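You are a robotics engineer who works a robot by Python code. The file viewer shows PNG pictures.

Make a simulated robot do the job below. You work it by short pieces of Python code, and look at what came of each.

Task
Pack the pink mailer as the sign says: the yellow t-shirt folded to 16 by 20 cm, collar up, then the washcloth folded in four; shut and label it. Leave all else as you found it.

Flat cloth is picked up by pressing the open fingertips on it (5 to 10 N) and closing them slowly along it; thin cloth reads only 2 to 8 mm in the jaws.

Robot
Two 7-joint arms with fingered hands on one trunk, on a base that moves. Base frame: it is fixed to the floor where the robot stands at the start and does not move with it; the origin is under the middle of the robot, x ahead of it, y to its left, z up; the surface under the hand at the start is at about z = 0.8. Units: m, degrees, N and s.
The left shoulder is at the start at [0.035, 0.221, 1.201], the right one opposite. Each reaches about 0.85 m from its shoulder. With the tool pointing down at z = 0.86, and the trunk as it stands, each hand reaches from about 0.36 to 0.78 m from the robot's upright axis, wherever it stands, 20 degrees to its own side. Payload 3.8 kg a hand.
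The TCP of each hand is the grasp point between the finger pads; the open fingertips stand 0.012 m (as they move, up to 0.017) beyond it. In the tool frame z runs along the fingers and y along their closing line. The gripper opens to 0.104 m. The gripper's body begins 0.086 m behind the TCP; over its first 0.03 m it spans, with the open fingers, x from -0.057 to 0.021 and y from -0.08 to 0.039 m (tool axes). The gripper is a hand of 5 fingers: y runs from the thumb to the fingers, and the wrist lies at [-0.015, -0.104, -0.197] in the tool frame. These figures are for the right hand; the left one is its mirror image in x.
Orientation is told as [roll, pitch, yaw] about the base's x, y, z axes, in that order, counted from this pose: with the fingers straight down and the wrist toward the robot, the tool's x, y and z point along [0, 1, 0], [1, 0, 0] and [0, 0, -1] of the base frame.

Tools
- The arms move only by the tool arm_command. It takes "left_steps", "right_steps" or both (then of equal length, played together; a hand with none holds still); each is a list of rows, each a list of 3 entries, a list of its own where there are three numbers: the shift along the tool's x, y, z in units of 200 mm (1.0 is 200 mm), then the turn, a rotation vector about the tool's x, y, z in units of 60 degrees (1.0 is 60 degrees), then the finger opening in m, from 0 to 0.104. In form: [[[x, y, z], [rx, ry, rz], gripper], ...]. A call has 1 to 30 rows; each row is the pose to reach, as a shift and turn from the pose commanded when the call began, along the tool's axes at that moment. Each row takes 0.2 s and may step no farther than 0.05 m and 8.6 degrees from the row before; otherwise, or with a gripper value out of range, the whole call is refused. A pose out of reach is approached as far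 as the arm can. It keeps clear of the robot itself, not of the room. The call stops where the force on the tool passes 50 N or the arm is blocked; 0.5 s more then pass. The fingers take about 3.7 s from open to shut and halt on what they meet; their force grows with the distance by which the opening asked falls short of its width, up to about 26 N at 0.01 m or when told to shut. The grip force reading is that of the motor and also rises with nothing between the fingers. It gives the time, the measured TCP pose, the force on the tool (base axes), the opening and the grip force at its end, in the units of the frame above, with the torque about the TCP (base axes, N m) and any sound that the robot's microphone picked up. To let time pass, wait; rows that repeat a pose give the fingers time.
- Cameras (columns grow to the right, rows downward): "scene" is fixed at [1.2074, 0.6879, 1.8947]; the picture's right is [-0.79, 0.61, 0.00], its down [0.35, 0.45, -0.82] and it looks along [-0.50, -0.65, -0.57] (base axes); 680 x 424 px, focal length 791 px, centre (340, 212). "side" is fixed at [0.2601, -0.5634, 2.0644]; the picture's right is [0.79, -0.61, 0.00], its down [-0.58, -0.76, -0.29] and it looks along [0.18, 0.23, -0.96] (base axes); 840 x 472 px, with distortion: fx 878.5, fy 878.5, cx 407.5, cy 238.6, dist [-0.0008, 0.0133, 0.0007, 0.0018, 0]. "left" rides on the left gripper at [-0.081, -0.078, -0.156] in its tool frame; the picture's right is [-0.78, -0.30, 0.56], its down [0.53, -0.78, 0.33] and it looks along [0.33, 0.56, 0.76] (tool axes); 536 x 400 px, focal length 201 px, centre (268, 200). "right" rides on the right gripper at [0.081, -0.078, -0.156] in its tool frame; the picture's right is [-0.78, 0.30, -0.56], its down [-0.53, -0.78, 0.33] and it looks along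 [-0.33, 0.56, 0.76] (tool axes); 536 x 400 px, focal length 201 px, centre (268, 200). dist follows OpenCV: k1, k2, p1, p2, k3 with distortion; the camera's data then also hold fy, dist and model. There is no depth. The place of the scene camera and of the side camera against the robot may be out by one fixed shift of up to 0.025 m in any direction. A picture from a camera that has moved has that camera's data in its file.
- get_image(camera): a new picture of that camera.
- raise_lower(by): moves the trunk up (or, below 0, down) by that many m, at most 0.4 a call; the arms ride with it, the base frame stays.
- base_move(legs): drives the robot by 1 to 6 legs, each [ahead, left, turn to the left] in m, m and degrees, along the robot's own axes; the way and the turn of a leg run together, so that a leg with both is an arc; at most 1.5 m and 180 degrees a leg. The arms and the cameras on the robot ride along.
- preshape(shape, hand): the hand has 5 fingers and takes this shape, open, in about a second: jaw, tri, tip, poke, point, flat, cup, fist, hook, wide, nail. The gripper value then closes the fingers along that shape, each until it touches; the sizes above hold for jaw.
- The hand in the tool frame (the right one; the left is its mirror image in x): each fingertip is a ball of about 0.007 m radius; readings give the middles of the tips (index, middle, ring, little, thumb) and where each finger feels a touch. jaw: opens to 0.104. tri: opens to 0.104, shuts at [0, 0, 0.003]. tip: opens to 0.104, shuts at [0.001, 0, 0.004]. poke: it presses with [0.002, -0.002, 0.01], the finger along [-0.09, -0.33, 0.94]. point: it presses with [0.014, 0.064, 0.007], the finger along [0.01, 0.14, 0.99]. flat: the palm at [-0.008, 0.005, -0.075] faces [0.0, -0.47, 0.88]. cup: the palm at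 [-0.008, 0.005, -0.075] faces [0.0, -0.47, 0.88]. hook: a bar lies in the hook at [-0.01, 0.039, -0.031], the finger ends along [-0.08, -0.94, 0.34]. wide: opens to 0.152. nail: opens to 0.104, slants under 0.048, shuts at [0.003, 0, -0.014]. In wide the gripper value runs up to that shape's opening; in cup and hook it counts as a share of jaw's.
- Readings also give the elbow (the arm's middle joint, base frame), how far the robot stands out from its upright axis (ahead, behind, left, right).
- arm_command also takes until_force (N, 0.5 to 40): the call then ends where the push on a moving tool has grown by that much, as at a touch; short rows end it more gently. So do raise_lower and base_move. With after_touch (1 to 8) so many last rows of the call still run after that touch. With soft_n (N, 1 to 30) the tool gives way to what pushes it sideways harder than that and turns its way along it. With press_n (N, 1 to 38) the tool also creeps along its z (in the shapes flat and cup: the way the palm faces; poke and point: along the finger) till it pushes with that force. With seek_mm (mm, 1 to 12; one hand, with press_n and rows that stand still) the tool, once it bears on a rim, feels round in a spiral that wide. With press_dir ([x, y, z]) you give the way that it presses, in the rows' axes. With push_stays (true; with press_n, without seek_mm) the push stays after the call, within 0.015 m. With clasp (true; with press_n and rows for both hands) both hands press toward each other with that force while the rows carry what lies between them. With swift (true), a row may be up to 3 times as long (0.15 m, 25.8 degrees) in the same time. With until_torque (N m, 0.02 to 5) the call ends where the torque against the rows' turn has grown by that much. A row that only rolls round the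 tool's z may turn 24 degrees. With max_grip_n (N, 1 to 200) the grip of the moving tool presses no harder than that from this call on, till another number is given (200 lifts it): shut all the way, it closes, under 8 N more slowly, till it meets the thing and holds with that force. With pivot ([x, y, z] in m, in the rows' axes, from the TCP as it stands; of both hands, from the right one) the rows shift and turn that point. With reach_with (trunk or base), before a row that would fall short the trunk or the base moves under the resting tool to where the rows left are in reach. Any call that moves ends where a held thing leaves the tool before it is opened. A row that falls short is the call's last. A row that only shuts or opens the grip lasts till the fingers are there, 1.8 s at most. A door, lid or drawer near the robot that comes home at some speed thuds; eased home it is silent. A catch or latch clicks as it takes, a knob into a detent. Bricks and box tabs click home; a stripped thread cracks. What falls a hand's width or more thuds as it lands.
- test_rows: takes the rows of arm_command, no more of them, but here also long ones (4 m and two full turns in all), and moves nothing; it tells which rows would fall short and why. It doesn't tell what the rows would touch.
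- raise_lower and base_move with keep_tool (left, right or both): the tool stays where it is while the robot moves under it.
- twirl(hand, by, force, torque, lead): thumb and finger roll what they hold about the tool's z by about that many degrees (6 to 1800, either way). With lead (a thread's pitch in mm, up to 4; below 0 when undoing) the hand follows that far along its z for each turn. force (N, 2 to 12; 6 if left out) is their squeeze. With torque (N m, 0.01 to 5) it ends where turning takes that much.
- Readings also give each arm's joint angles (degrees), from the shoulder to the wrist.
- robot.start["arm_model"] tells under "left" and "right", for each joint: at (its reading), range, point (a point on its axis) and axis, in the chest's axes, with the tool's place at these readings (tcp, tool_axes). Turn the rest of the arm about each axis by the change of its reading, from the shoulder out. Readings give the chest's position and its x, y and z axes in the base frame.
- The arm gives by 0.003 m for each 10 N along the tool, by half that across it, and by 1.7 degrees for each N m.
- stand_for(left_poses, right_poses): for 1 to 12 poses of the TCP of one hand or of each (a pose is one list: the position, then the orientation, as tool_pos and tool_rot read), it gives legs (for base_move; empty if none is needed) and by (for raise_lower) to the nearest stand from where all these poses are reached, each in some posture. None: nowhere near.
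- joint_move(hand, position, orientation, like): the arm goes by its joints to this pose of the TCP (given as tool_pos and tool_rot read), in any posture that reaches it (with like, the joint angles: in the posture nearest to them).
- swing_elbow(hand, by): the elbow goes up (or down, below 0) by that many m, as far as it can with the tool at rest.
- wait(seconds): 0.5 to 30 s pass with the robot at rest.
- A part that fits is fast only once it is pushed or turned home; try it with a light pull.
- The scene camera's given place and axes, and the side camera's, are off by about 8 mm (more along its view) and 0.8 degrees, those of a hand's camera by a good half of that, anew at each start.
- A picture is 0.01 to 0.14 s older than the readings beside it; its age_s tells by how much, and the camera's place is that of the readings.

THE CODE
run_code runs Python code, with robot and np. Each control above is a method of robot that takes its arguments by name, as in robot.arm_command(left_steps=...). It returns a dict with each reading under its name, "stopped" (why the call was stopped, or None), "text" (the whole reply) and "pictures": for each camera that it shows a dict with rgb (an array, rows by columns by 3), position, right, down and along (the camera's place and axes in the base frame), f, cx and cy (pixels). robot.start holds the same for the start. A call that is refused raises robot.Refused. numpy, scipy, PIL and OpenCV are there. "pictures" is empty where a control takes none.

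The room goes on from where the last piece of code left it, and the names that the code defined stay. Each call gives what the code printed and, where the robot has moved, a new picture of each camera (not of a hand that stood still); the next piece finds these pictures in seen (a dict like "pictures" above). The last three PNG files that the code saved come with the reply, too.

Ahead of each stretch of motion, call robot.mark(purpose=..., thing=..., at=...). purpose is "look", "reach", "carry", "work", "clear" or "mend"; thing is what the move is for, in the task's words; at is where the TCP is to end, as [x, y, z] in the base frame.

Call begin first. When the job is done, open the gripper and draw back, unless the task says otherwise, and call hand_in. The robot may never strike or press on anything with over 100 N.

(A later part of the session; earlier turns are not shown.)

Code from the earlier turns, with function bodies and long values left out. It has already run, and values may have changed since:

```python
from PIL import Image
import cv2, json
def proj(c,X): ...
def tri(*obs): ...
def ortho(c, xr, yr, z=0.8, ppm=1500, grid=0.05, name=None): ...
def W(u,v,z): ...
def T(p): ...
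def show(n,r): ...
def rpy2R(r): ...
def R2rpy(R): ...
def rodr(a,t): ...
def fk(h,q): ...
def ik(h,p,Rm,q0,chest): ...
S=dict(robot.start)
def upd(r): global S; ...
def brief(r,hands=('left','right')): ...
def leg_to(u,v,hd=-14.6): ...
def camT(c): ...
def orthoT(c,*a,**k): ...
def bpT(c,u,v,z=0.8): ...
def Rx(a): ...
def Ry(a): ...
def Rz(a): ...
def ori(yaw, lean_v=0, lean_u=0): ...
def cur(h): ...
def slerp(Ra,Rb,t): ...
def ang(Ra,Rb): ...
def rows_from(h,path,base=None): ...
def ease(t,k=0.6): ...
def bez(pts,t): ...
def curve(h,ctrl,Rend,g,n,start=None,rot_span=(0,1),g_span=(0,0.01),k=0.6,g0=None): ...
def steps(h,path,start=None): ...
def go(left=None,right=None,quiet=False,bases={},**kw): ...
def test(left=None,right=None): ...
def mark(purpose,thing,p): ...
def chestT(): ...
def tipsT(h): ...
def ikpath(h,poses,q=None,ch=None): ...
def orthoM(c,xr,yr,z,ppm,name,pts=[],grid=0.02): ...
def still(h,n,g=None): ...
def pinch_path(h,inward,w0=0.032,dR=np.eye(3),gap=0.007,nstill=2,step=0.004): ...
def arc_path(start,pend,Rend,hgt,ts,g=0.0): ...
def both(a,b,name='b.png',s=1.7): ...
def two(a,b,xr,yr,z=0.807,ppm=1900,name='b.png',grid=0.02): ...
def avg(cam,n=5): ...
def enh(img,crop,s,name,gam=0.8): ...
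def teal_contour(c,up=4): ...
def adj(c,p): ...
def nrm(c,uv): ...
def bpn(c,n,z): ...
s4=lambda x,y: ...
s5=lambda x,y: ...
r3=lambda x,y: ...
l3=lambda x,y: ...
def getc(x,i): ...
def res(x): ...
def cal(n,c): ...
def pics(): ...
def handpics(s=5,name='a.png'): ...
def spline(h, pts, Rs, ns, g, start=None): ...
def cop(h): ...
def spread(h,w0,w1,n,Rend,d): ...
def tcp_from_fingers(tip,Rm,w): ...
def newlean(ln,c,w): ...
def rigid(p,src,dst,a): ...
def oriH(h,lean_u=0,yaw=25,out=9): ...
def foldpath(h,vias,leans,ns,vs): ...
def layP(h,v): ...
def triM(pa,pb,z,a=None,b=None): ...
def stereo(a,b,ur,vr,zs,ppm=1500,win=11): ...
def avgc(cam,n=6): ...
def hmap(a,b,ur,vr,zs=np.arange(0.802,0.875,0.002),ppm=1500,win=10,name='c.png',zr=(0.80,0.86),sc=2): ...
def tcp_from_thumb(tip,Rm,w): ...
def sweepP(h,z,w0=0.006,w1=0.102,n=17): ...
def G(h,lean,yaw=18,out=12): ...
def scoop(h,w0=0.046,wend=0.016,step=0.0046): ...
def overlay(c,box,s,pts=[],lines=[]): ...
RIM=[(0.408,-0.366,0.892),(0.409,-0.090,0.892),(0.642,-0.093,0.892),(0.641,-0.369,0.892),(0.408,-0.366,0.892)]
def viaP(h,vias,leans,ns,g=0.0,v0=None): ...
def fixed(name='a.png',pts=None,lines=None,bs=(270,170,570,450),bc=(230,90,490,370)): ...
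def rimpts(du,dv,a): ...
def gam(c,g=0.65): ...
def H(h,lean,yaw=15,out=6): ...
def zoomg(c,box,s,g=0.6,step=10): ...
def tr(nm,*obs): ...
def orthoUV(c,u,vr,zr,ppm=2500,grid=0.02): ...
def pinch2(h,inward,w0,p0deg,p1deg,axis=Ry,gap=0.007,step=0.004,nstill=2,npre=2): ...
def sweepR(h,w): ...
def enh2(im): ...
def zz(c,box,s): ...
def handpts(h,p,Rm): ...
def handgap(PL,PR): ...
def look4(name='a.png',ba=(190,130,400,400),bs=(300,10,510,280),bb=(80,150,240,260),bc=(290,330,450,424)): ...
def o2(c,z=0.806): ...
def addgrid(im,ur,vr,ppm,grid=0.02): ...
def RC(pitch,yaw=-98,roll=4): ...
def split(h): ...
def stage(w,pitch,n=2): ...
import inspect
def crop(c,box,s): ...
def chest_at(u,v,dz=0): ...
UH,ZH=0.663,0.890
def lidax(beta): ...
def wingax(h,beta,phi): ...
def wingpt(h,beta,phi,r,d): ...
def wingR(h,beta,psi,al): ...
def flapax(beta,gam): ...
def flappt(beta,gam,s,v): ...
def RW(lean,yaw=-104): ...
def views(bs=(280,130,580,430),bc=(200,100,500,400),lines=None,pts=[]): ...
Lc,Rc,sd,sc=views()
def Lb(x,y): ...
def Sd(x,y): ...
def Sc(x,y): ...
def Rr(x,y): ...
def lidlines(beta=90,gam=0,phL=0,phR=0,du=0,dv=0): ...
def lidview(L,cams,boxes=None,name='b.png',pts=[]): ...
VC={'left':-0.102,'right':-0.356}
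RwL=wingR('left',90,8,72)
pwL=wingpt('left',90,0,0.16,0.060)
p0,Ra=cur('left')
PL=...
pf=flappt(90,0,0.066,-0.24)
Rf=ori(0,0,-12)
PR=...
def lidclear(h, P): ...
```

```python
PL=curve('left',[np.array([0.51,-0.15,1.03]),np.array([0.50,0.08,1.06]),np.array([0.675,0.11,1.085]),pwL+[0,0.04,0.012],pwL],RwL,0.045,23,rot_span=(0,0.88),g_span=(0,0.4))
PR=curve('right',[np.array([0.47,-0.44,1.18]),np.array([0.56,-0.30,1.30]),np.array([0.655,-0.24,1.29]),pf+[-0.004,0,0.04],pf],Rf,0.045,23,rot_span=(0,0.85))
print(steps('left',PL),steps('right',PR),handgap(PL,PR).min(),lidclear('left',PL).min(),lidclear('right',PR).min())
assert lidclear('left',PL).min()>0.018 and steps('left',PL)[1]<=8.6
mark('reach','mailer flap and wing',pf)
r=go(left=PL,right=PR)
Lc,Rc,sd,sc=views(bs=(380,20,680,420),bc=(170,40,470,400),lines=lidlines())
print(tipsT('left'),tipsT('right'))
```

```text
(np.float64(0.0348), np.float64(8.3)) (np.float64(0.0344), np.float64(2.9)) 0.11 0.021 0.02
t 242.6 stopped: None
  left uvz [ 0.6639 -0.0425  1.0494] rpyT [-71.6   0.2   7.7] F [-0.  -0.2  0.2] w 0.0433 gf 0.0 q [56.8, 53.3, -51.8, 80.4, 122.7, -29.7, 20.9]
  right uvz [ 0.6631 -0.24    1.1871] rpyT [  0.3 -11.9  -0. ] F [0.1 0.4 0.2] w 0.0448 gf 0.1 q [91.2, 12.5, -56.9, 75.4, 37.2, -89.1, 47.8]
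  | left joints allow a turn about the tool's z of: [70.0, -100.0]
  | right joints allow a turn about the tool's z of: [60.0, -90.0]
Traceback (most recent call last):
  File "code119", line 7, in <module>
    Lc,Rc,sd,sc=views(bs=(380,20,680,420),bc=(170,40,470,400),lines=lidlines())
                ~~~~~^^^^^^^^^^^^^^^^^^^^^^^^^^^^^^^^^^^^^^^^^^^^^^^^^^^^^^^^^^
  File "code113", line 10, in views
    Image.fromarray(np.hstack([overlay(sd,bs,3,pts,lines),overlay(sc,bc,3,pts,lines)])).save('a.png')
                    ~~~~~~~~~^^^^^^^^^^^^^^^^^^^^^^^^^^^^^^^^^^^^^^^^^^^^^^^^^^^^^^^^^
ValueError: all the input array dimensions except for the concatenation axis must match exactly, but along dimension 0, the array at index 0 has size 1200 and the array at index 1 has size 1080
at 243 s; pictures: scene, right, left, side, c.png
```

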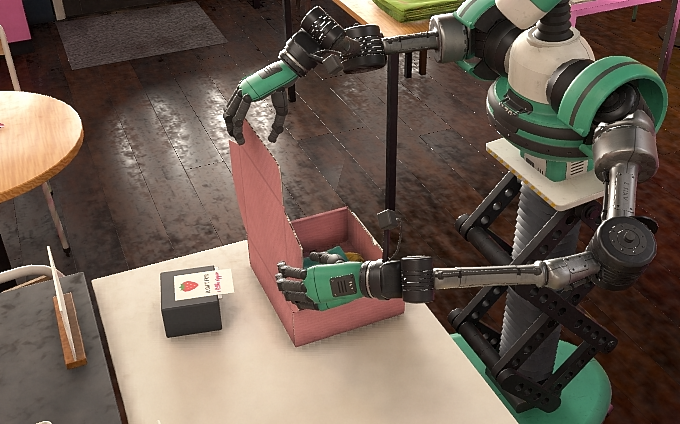

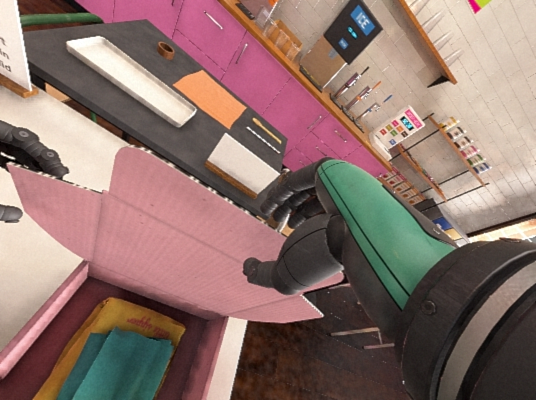

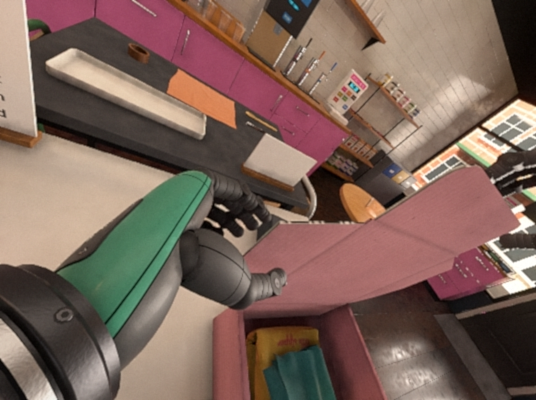

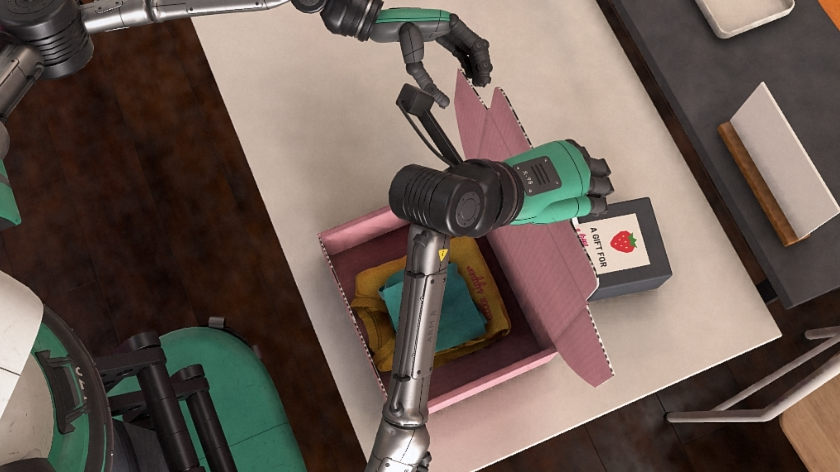

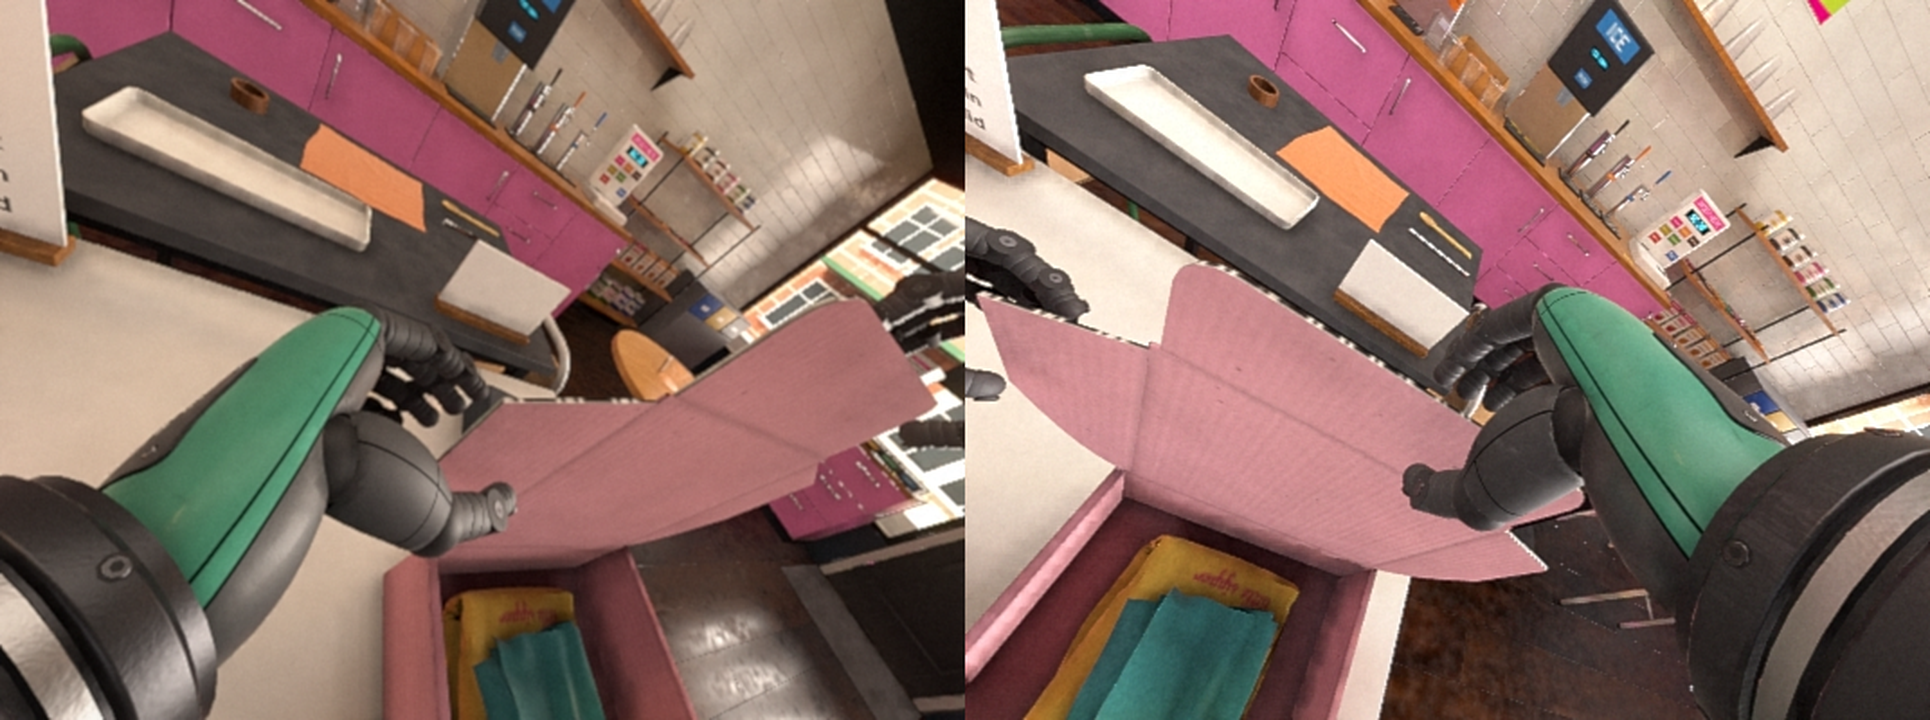

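```python
def views(bs=(280,130,580,430),bc=(200,100,500,400),lines=None,pts=[],s=3):
    a,b=pics();sd=avgc('side');sc=avgc('scene');lines=[rimpts(0.021,0,0)] if lines is None else lines
    Image.fromarray(np.hstack([a['rgb'],b['rgb']]).astype(np.uint8)).resize((1930,720),Image.LANCZOS).save('c.png')
    lidview(lines,[(sd,bs,s),(sc,bc,s)],name='a.png',pts=pts)
    return a,b,sd,sc
gs=np.linspace(0,104,13)[1:]
PR=[(flappt(90,g,0.066,-0.24),ori(0,0,-(12+(76-12)*g/104)),0.0) for g in gs]
print(steps('right',PR),handgap(still('left',12),PR).min());test(right=PR)
F0=T(S['right_ft_force'])
mark('reach','mailer flap',pf)
r=go(right=still('right',1,0.0),max_grip_n=7);print(tipsT('right'),S['right_touch'])
mark('work','mailer flap',PR[-1][0])
r=go(right=PR[:6],max_grip_n=7)
print(T(r['right_ft_torque']) if 'right_ft_torque' in r else [k for k in r if 'right' in k])
Lc,Rc,sd,sc=views(bs=(380,20,680,420),bc=(170,40,470,400),lines=lidlines(gam=gs[5])+[rimpts(0.021,0,0)])
```

```text
(np.float64(0.0101), np.float64(5.4)) 0.176
every row is in reach
right fingertips at the last pose, as now bent (base frame): [[0.531, -0.381, 1.133], [0.527, -0.397, 1.133], [0.52, -0.413, 1.134], [0.504, -0.424, 1.139], [0.514, -0.383, 1.074]]
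t 244.9 stopped: None
  left uvz [ 0.6639 -0.0421  1.0494] rpyT [-71.6   0.2   7.7] F [ 0.1 -0.3  0.3] w 0.0433 gf 0.0 q [56.7, 53.3, -51.8, 80.3, 122.7, -29.7, 20.9]
  right uvz [ 0.6632 -0.2399  1.1868] rpyT [  0.2 -11.8   0.2] F [0.1 0.2 0. ] w 0.0011 gf 6.9 q [91.2, 12.5, -56.9, 75.3, 37.3, -89.0, 47.6]
  | right_touch: [[0.0064, -0.0027, 0.0034], -, [-0.0276, -0.0009, -0.002], [-0.0429, 0.0011, -0.0132], [-0.0003, -0.0054, 0.0042]]
  | right joints allow a turn about the tool's z of: [60.0, -90.0]
[[ 0.6676 -0.2326  1.1835]
 [ 0.6681 -0.25    1.1852]
 [ 0.6675 -0.2667  1.1875]
 [ 0.6673 -0.2826  1.1995]
 [ 0.653  -0.2396  1.1817]] [[0.0064, -0.0027, 0.0034], None, [-0.0276, -0.0009, -0.002], [-0.0429, 0.0011, -0.0132], [-0.0003, -0.0054, 0.0042]]
t 246.6 stopped: None
  left uvz [ 0.6622 -0.042   1.0503] rpyT [-71.7   0.1   7.7] F [ 0.1 -0.3  0.4] w 0.0433 gf 0.0 q [56.8, 53.3, -51.8, 80.4, 122.7, -29.7, 21.0]
  right uvz [ 0.6068 -0.2384  1.1697] rpyT [ -0.2 -44.8   0.4] F [-3.3  0.5 11.2] w 0.0011 gf 7.8 q [79.1, 28.0, -68.6, 112.8, 2.7, -83.9, 70.8]
  | right_touch: [[0.0083, 0.0074, -0.0194], [-0.011, 0.0, 0.001], [-0.0267, -0.0002, -0.0016], [-0.0434, 0.0045, -0.0132], [-0.0004, -0.0041, 0.0042]]
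  | right joints allow a turn about the tool's z of: [50.0, -240.0]
['right_tool_pos', 'right_tool_rot', 'right_ft_force', 'right_moment', 'right_gripper_width', 'right_finger_force', 'right_shape', 'right_fingertips', 'right_touch', 'right_joint angles', 'right_elbow', "right joints allow a turn about the tool's z of"]
at 247 s; pictures: scene, right, side, c.png, a.png
```

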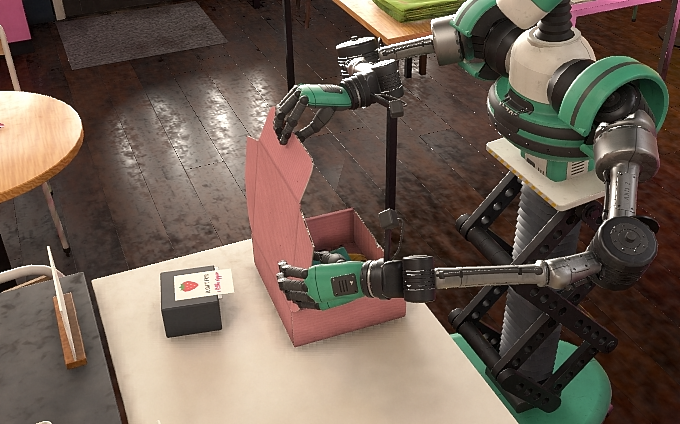

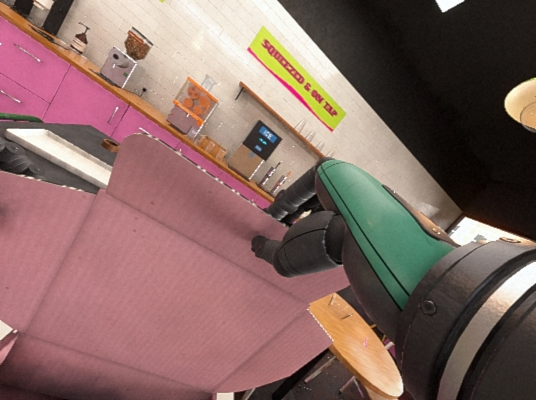

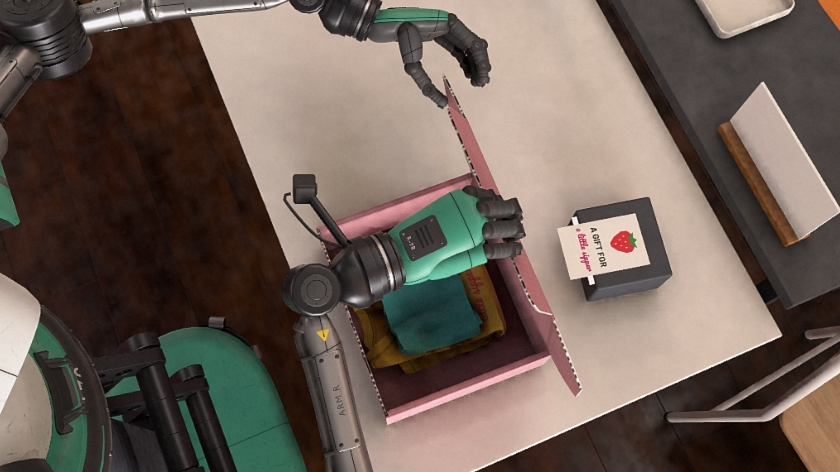

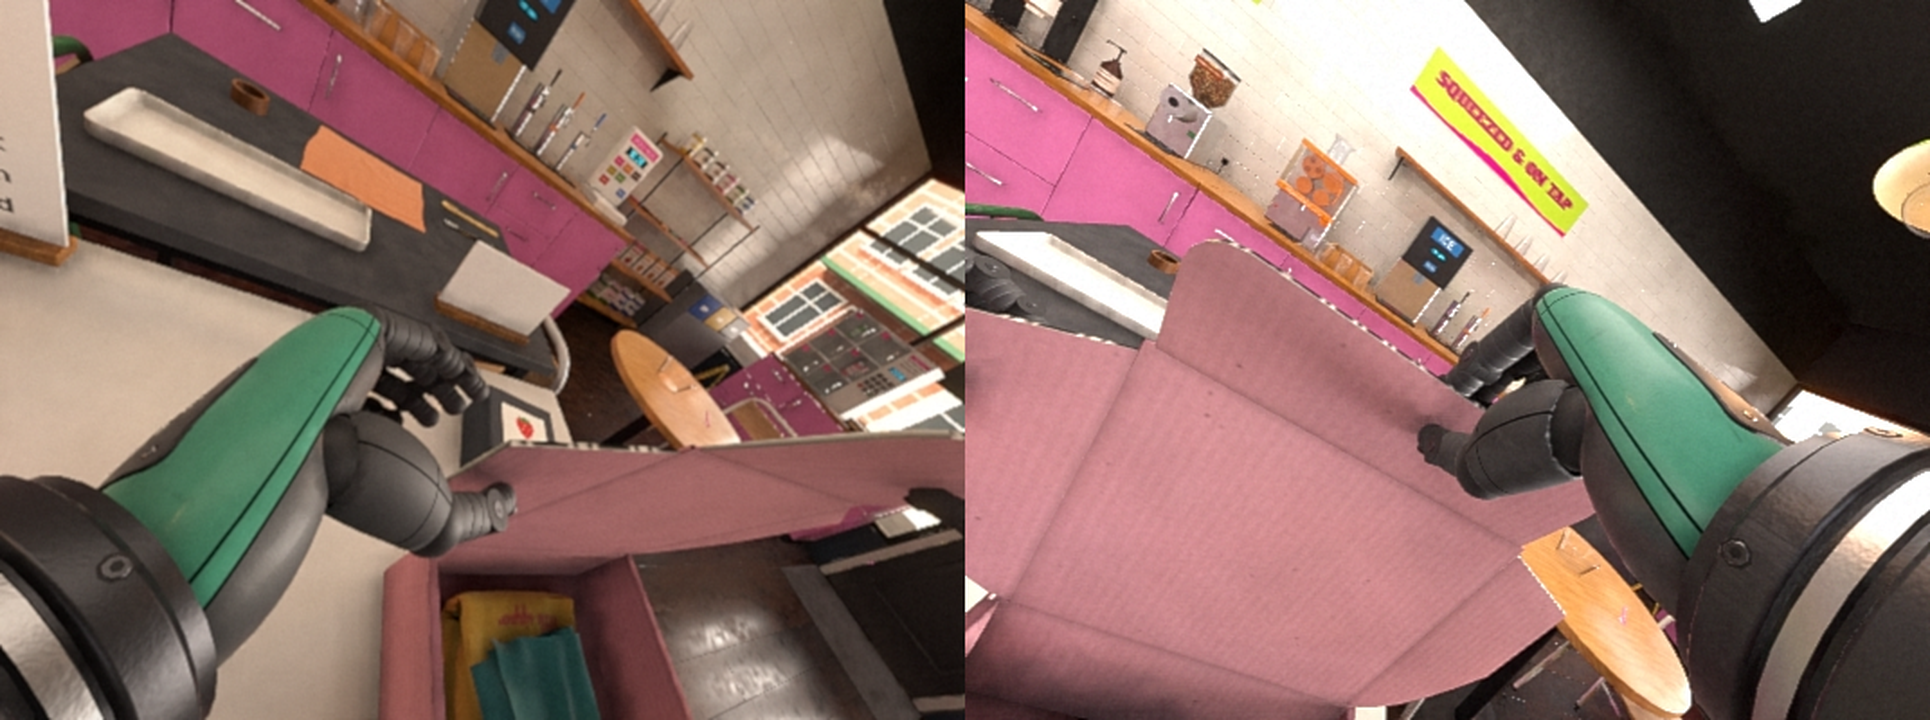

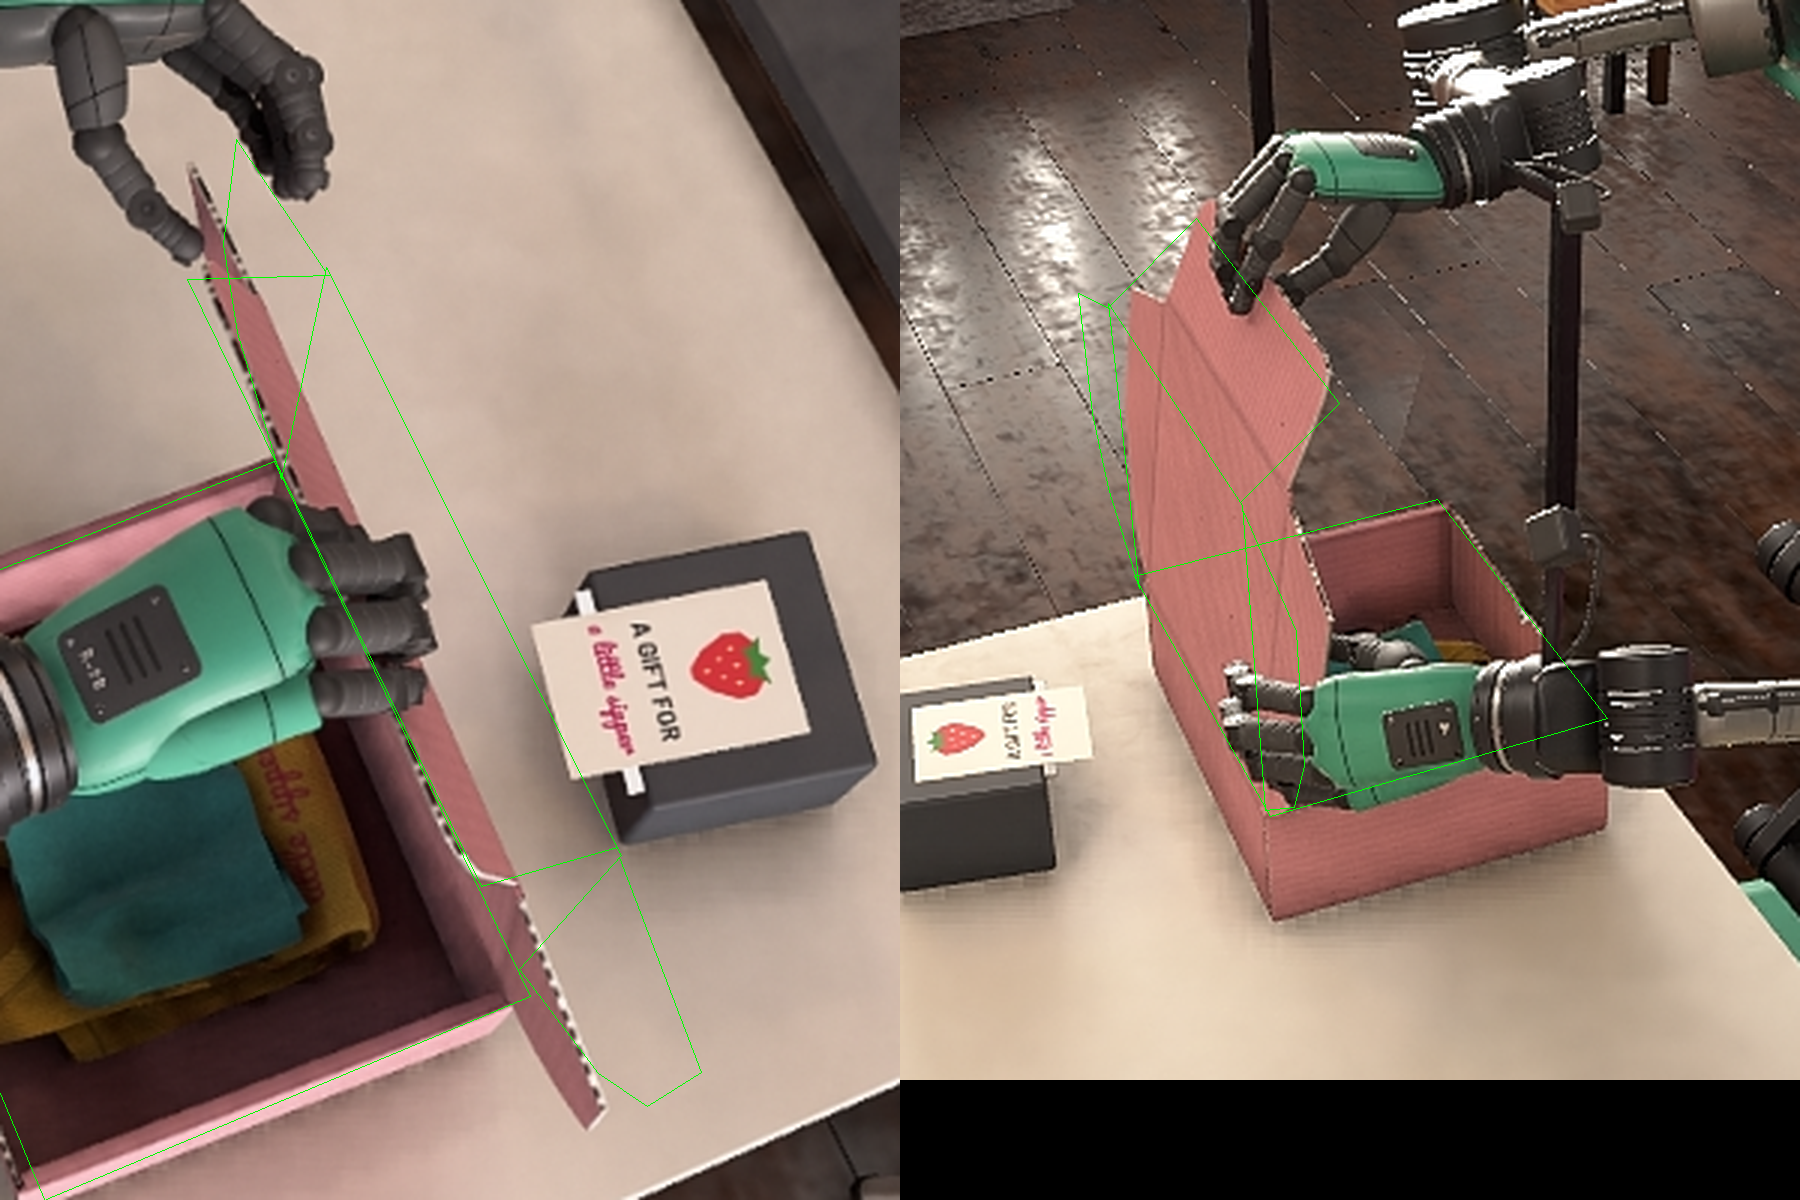

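```python
print('moment',T(S['right_moment']),'F',T(S['right_ft_force']))
print(tipsT('right'))
def Sd2(x,y): return (sd,380+x/3,20+y/3)
def Sc2(x,y): return (sc,170+(x-900)/3,40+y/3)
def Lh(x,y): return (Lc,x/1.8,y/1.8)
tr('R notch',Sd2(520,888),Sc2(1167,298),Rr(1522,550))
tr('L notch',Sd2(252,285),Sc2(1290,488),Rr(1153,343),Lh(695,447))
tr('R wing tip',Sd2(606,1108),Sc2(1132,291),Rr(1565,617))
tr('L wing tip',Sd2(192,165),Sc2(1333,622),Lh(510,442))
tr('flap R corner',Sd2(472,870),Sc2(1208,203))
tr('flap L corner',Sd2(203,262),Sc2(1328,360),Rr(1200,243))
Image.fromarray(overlay(sd,(290,150,600,450),4,[],[rimpts(0.021,0,0)])).save('b.png')
```

```text
moment [-0.1741  0.1923  0.02  ] F [-3.3276  0.4766 11.2   ]
[[ 0.6135 -0.2324  1.1711]
 [ 0.6129 -0.249   1.172 ]
 [ 0.611  -0.2671  1.1731]
 [ 0.6043 -0.2818  1.1828]
 [ 0.6019 -0.2374  1.1616]]
R notch [ 0.6236 -0.3537  1.1168] [0.0021, 0.0007, 0.0024]
L notch [ 0.6311 -0.1024  1.1212] [0.0046, 0.0033, 0.0018, 0.0046]
R wing tip [ 0.6249 -0.4349  1.0809] [0.0018, 0.0008, 0.0023]
L wing tip [ 0.6396 -0.0258  1.084 ] [0.0028, 0.0007, 0.0029]
flap R corner [ 0.5951 -0.3478  1.1824] [0.002, 0.002]
flap L corner [ 0.6017 -0.1115  1.1893] [0.0023, 0.0064, 0.007]
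at 247 s; pictures: b.png
```

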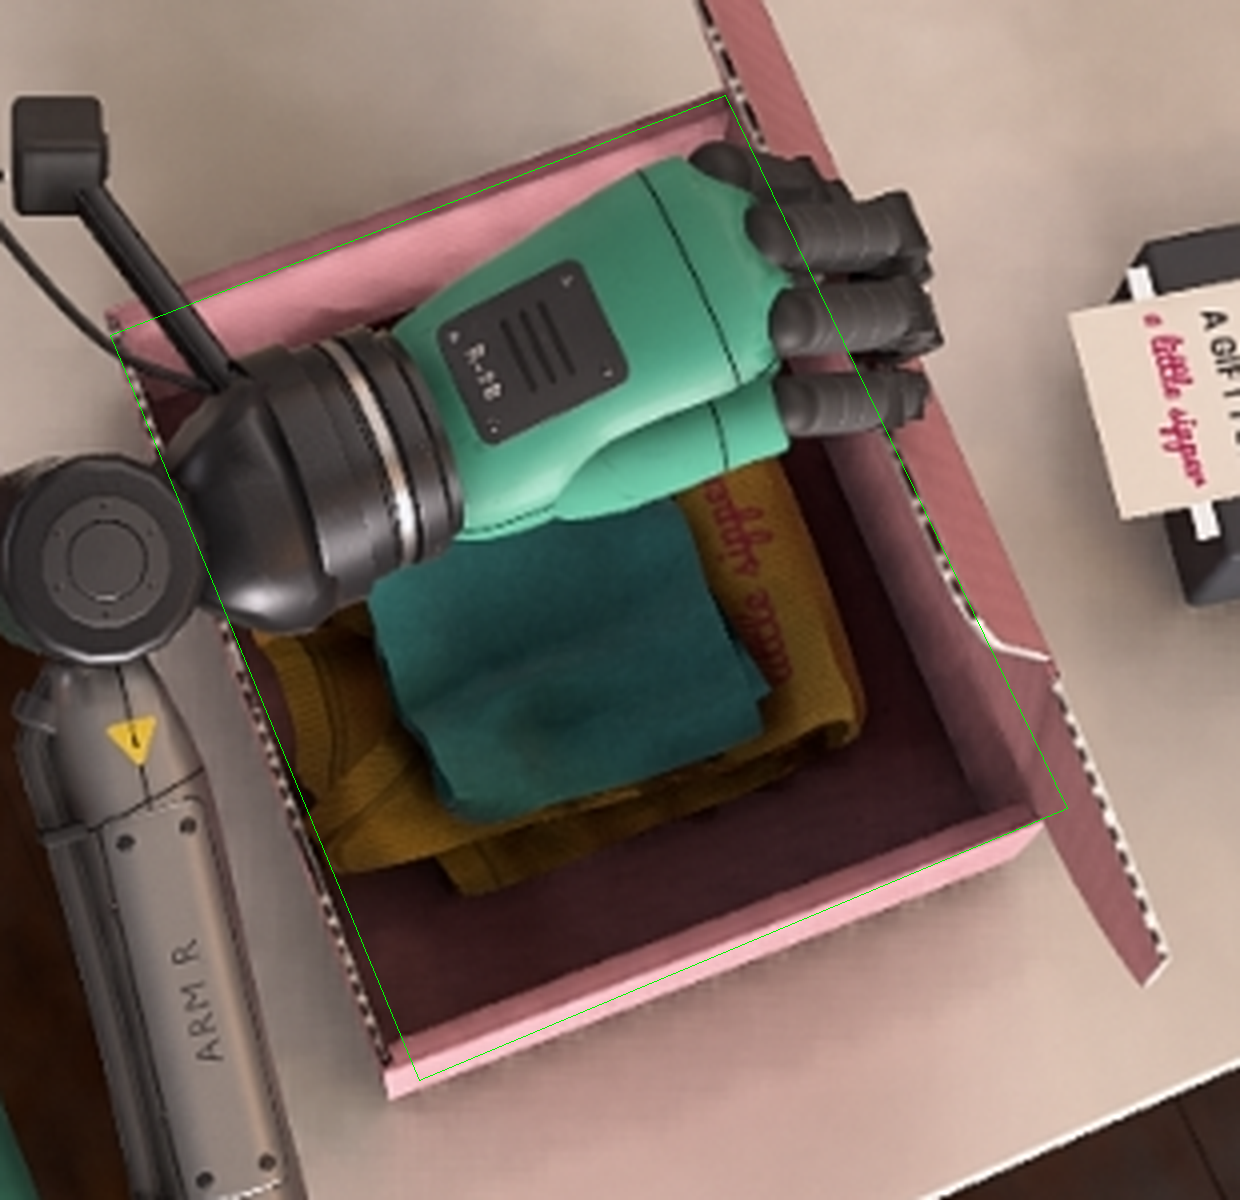

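```python
UH=0.659
tab=[(25,83,50),(35,85,56),(46,87,62),(57,89,68),(68,90,74),(79,91,79),(89,92,83),(98,92,86),(106,92,88)]
PR=[(flappt(b,g,0.056,-0.239),ori(0,0,-p),0.0) for g,b,p in tab]
print(np.round([p[0] for p in PR],4),steps('right',PR));test(right=PR)
mark('work','mailer flap',PR[-1][0])
r=go(right=PR,max_grip_n=10,until_force=15)
print('moment',T(S['right_moment']))
Lc,Rc,sd,sc=views(bs=(330,40,660,440),bc=(170,40,470,400),lines=lidlines(beta=92,gam=106)+[rimpts(0.021,0,0)])
```

```text
[[ 0.6012 -0.239   1.1668]
 [ 0.6029 -0.239   1.163 ]
 [ 0.6046 -0.239   1.1574]
 [ 0.6075 -0.239   1.1506]
 [ 0.6071 -0.239   1.142 ]
 [ 0.6083 -0.239   1.1326]
 [ 0.6111 -0.239   1.1238]
 [ 0.6114 -0.239   1.115 ]
 [ 0.6127 -0.239   1.1073]] (np.float64(0.0094), np.float64(6.0))
every row is in reach
right fingertips at the last pose, as now bent (base frame): [[0.541, -0.384, 1.104], [0.536, -0.4, 1.105], [0.528, -0.415, 1.104], [0.513, -0.427, 1.107], [0.537, -0.388, 1.09]]
t 249.9 stopped: None
  left uvz [ 0.6626 -0.0418  1.0502] rpyT [-71.7   0.1   7.7] F [ 0.2 -0.3  0.3] w 0.0433 gf 0.0 q [57.0, 53.5, -51.9, 80.6, 122.6, -29.7, 21.2]
  right uvz [ 0.6137 -0.2394  1.1053] rpyT [  6.9 -88.4  -6.9] F [-1.3  2.3  9.3] w 0.0 gf 10.0 q [67.1, 27.1, -90.6, 97.7, -64.6, -82.3, 107.7]
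  | right_touch: [[0.0046, 0.0001, 0.006], [-0.0132, 0.0006, 0.006], [-0.028, -0.0016, 0.0023], -, [0.0008, -0.0123, -0.0201]]
  | right joints allow a turn about the tool's z of: [120.0, -310.0]
moment [ 0.1    -0.3046 -0.2   ]
at 250 s; pictures: scene, right, side, c.png, a.png
```

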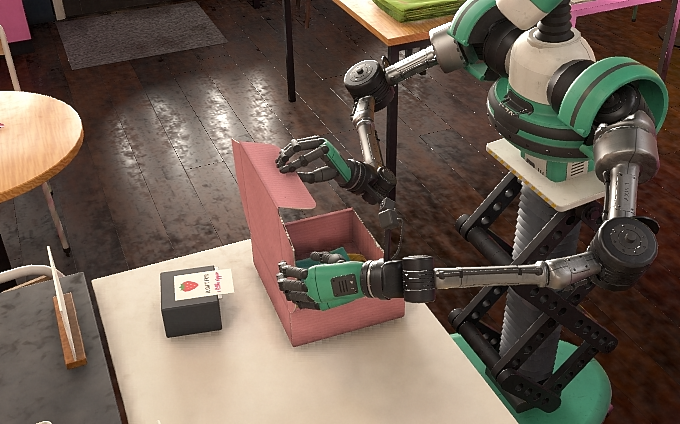

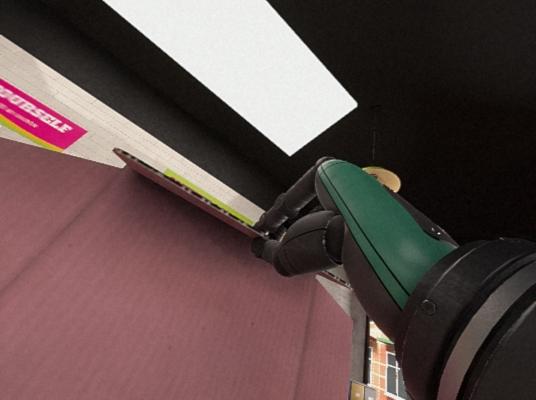

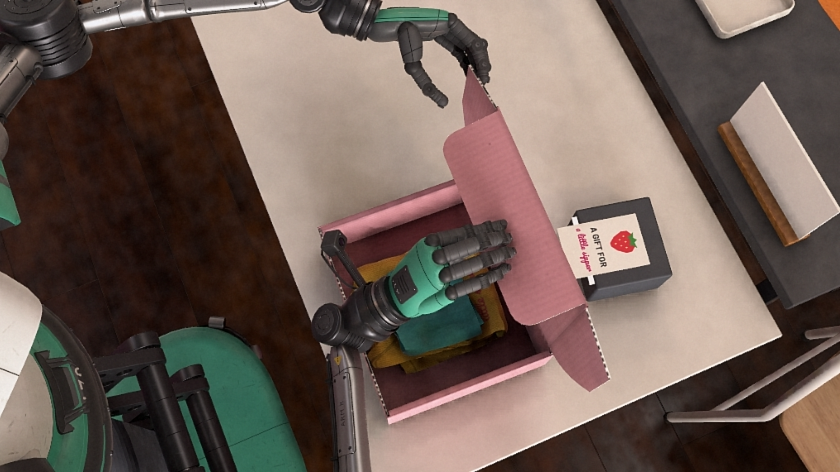

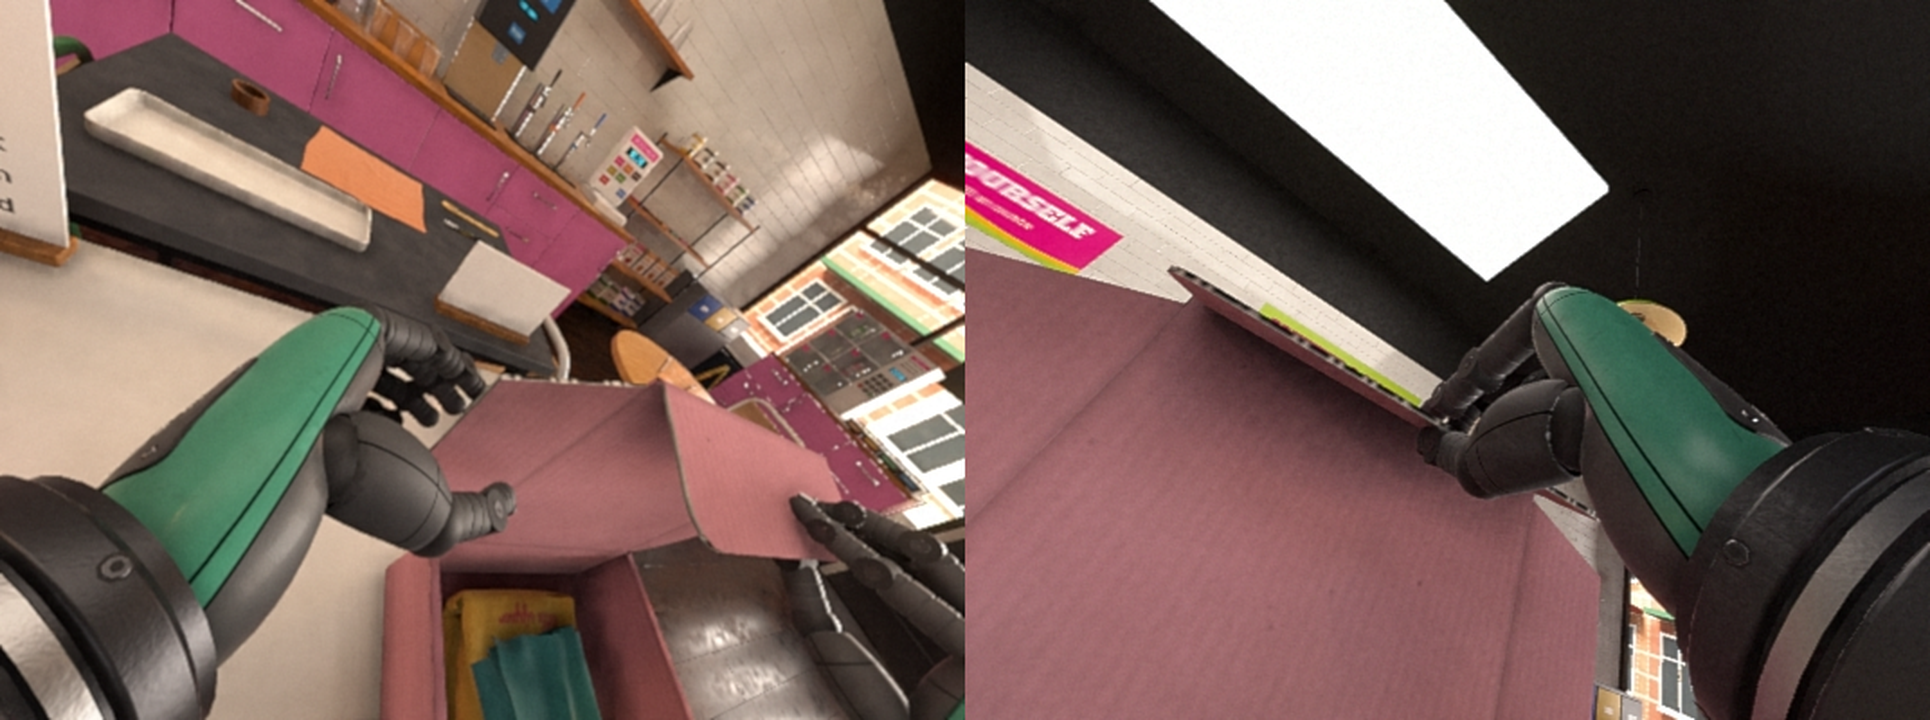

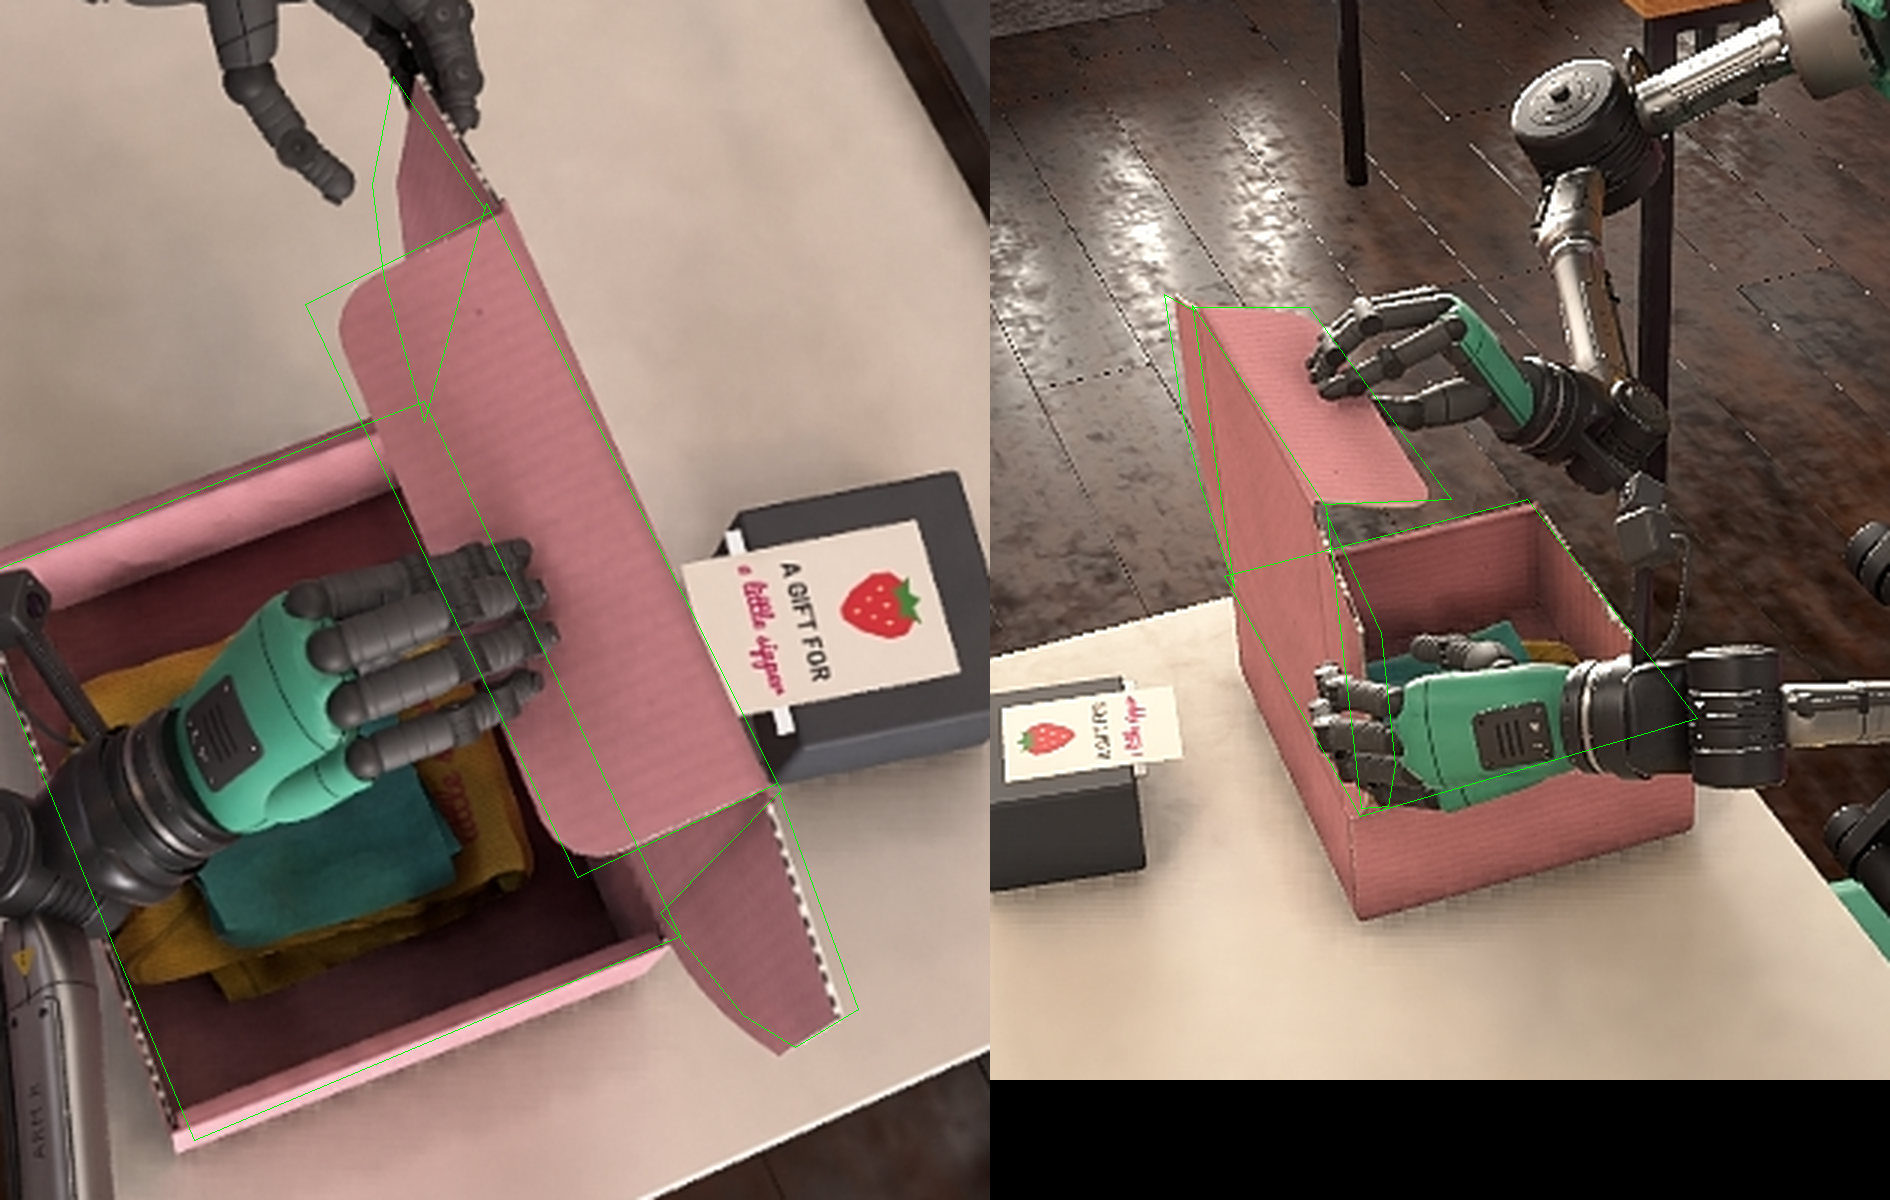

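```python
print(RIM)
def zg(c,box,s): return zoomg(c,box,s)
def corners(c,cs,half=14,s=16):
    ims=[]
    for (x,y) in cs:
        x0,y0=int(x)-half,int(y)-half
        im=np.array(Image.fromarray(c['rgb']).crop((x0,y0,x0+2*half,y0+2*half)).resize((2*half*s,2*half*s),Image.BICUBIC))
        cv2.drawMarker(im,(int((x-x0)*s),int((y-y0)*s)),(0,255,0),cv2.MARKER_CROSS,20,1);ims.append(im)
    return np.hstack(ims)
def rimview(L,name='b.png'):
    A=corners(sd,[proj(sd,W(*p)) for p in L[:4]]);B=corners(sc,[proj(sc,W(*p)) for p in L[:4]])
    Image.fromarray(np.vstack([A,B])).save(name)
L=rimpts(0.019,0.003,-2.3);print(np.round(L,3));rimview(L)
```

```text
[(0.408, -0.366, 0.892), (0.409, -0.09, 0.892), (0.642, -0.093, 0.892), (0.641, -0.369, 0.892), (0.408, -0.366, 0.892)]
(c, box, s, g=0.6, step=10)
[[ 0.422 -0.358  0.892]
 [ 0.434 -0.082  0.892]
 [ 0.666 -0.095  0.892]
 [ 0.654 -0.371  0.892]
 [ 0.422 -0.358  0.892]]
at 250 s; pictures: b.png
```

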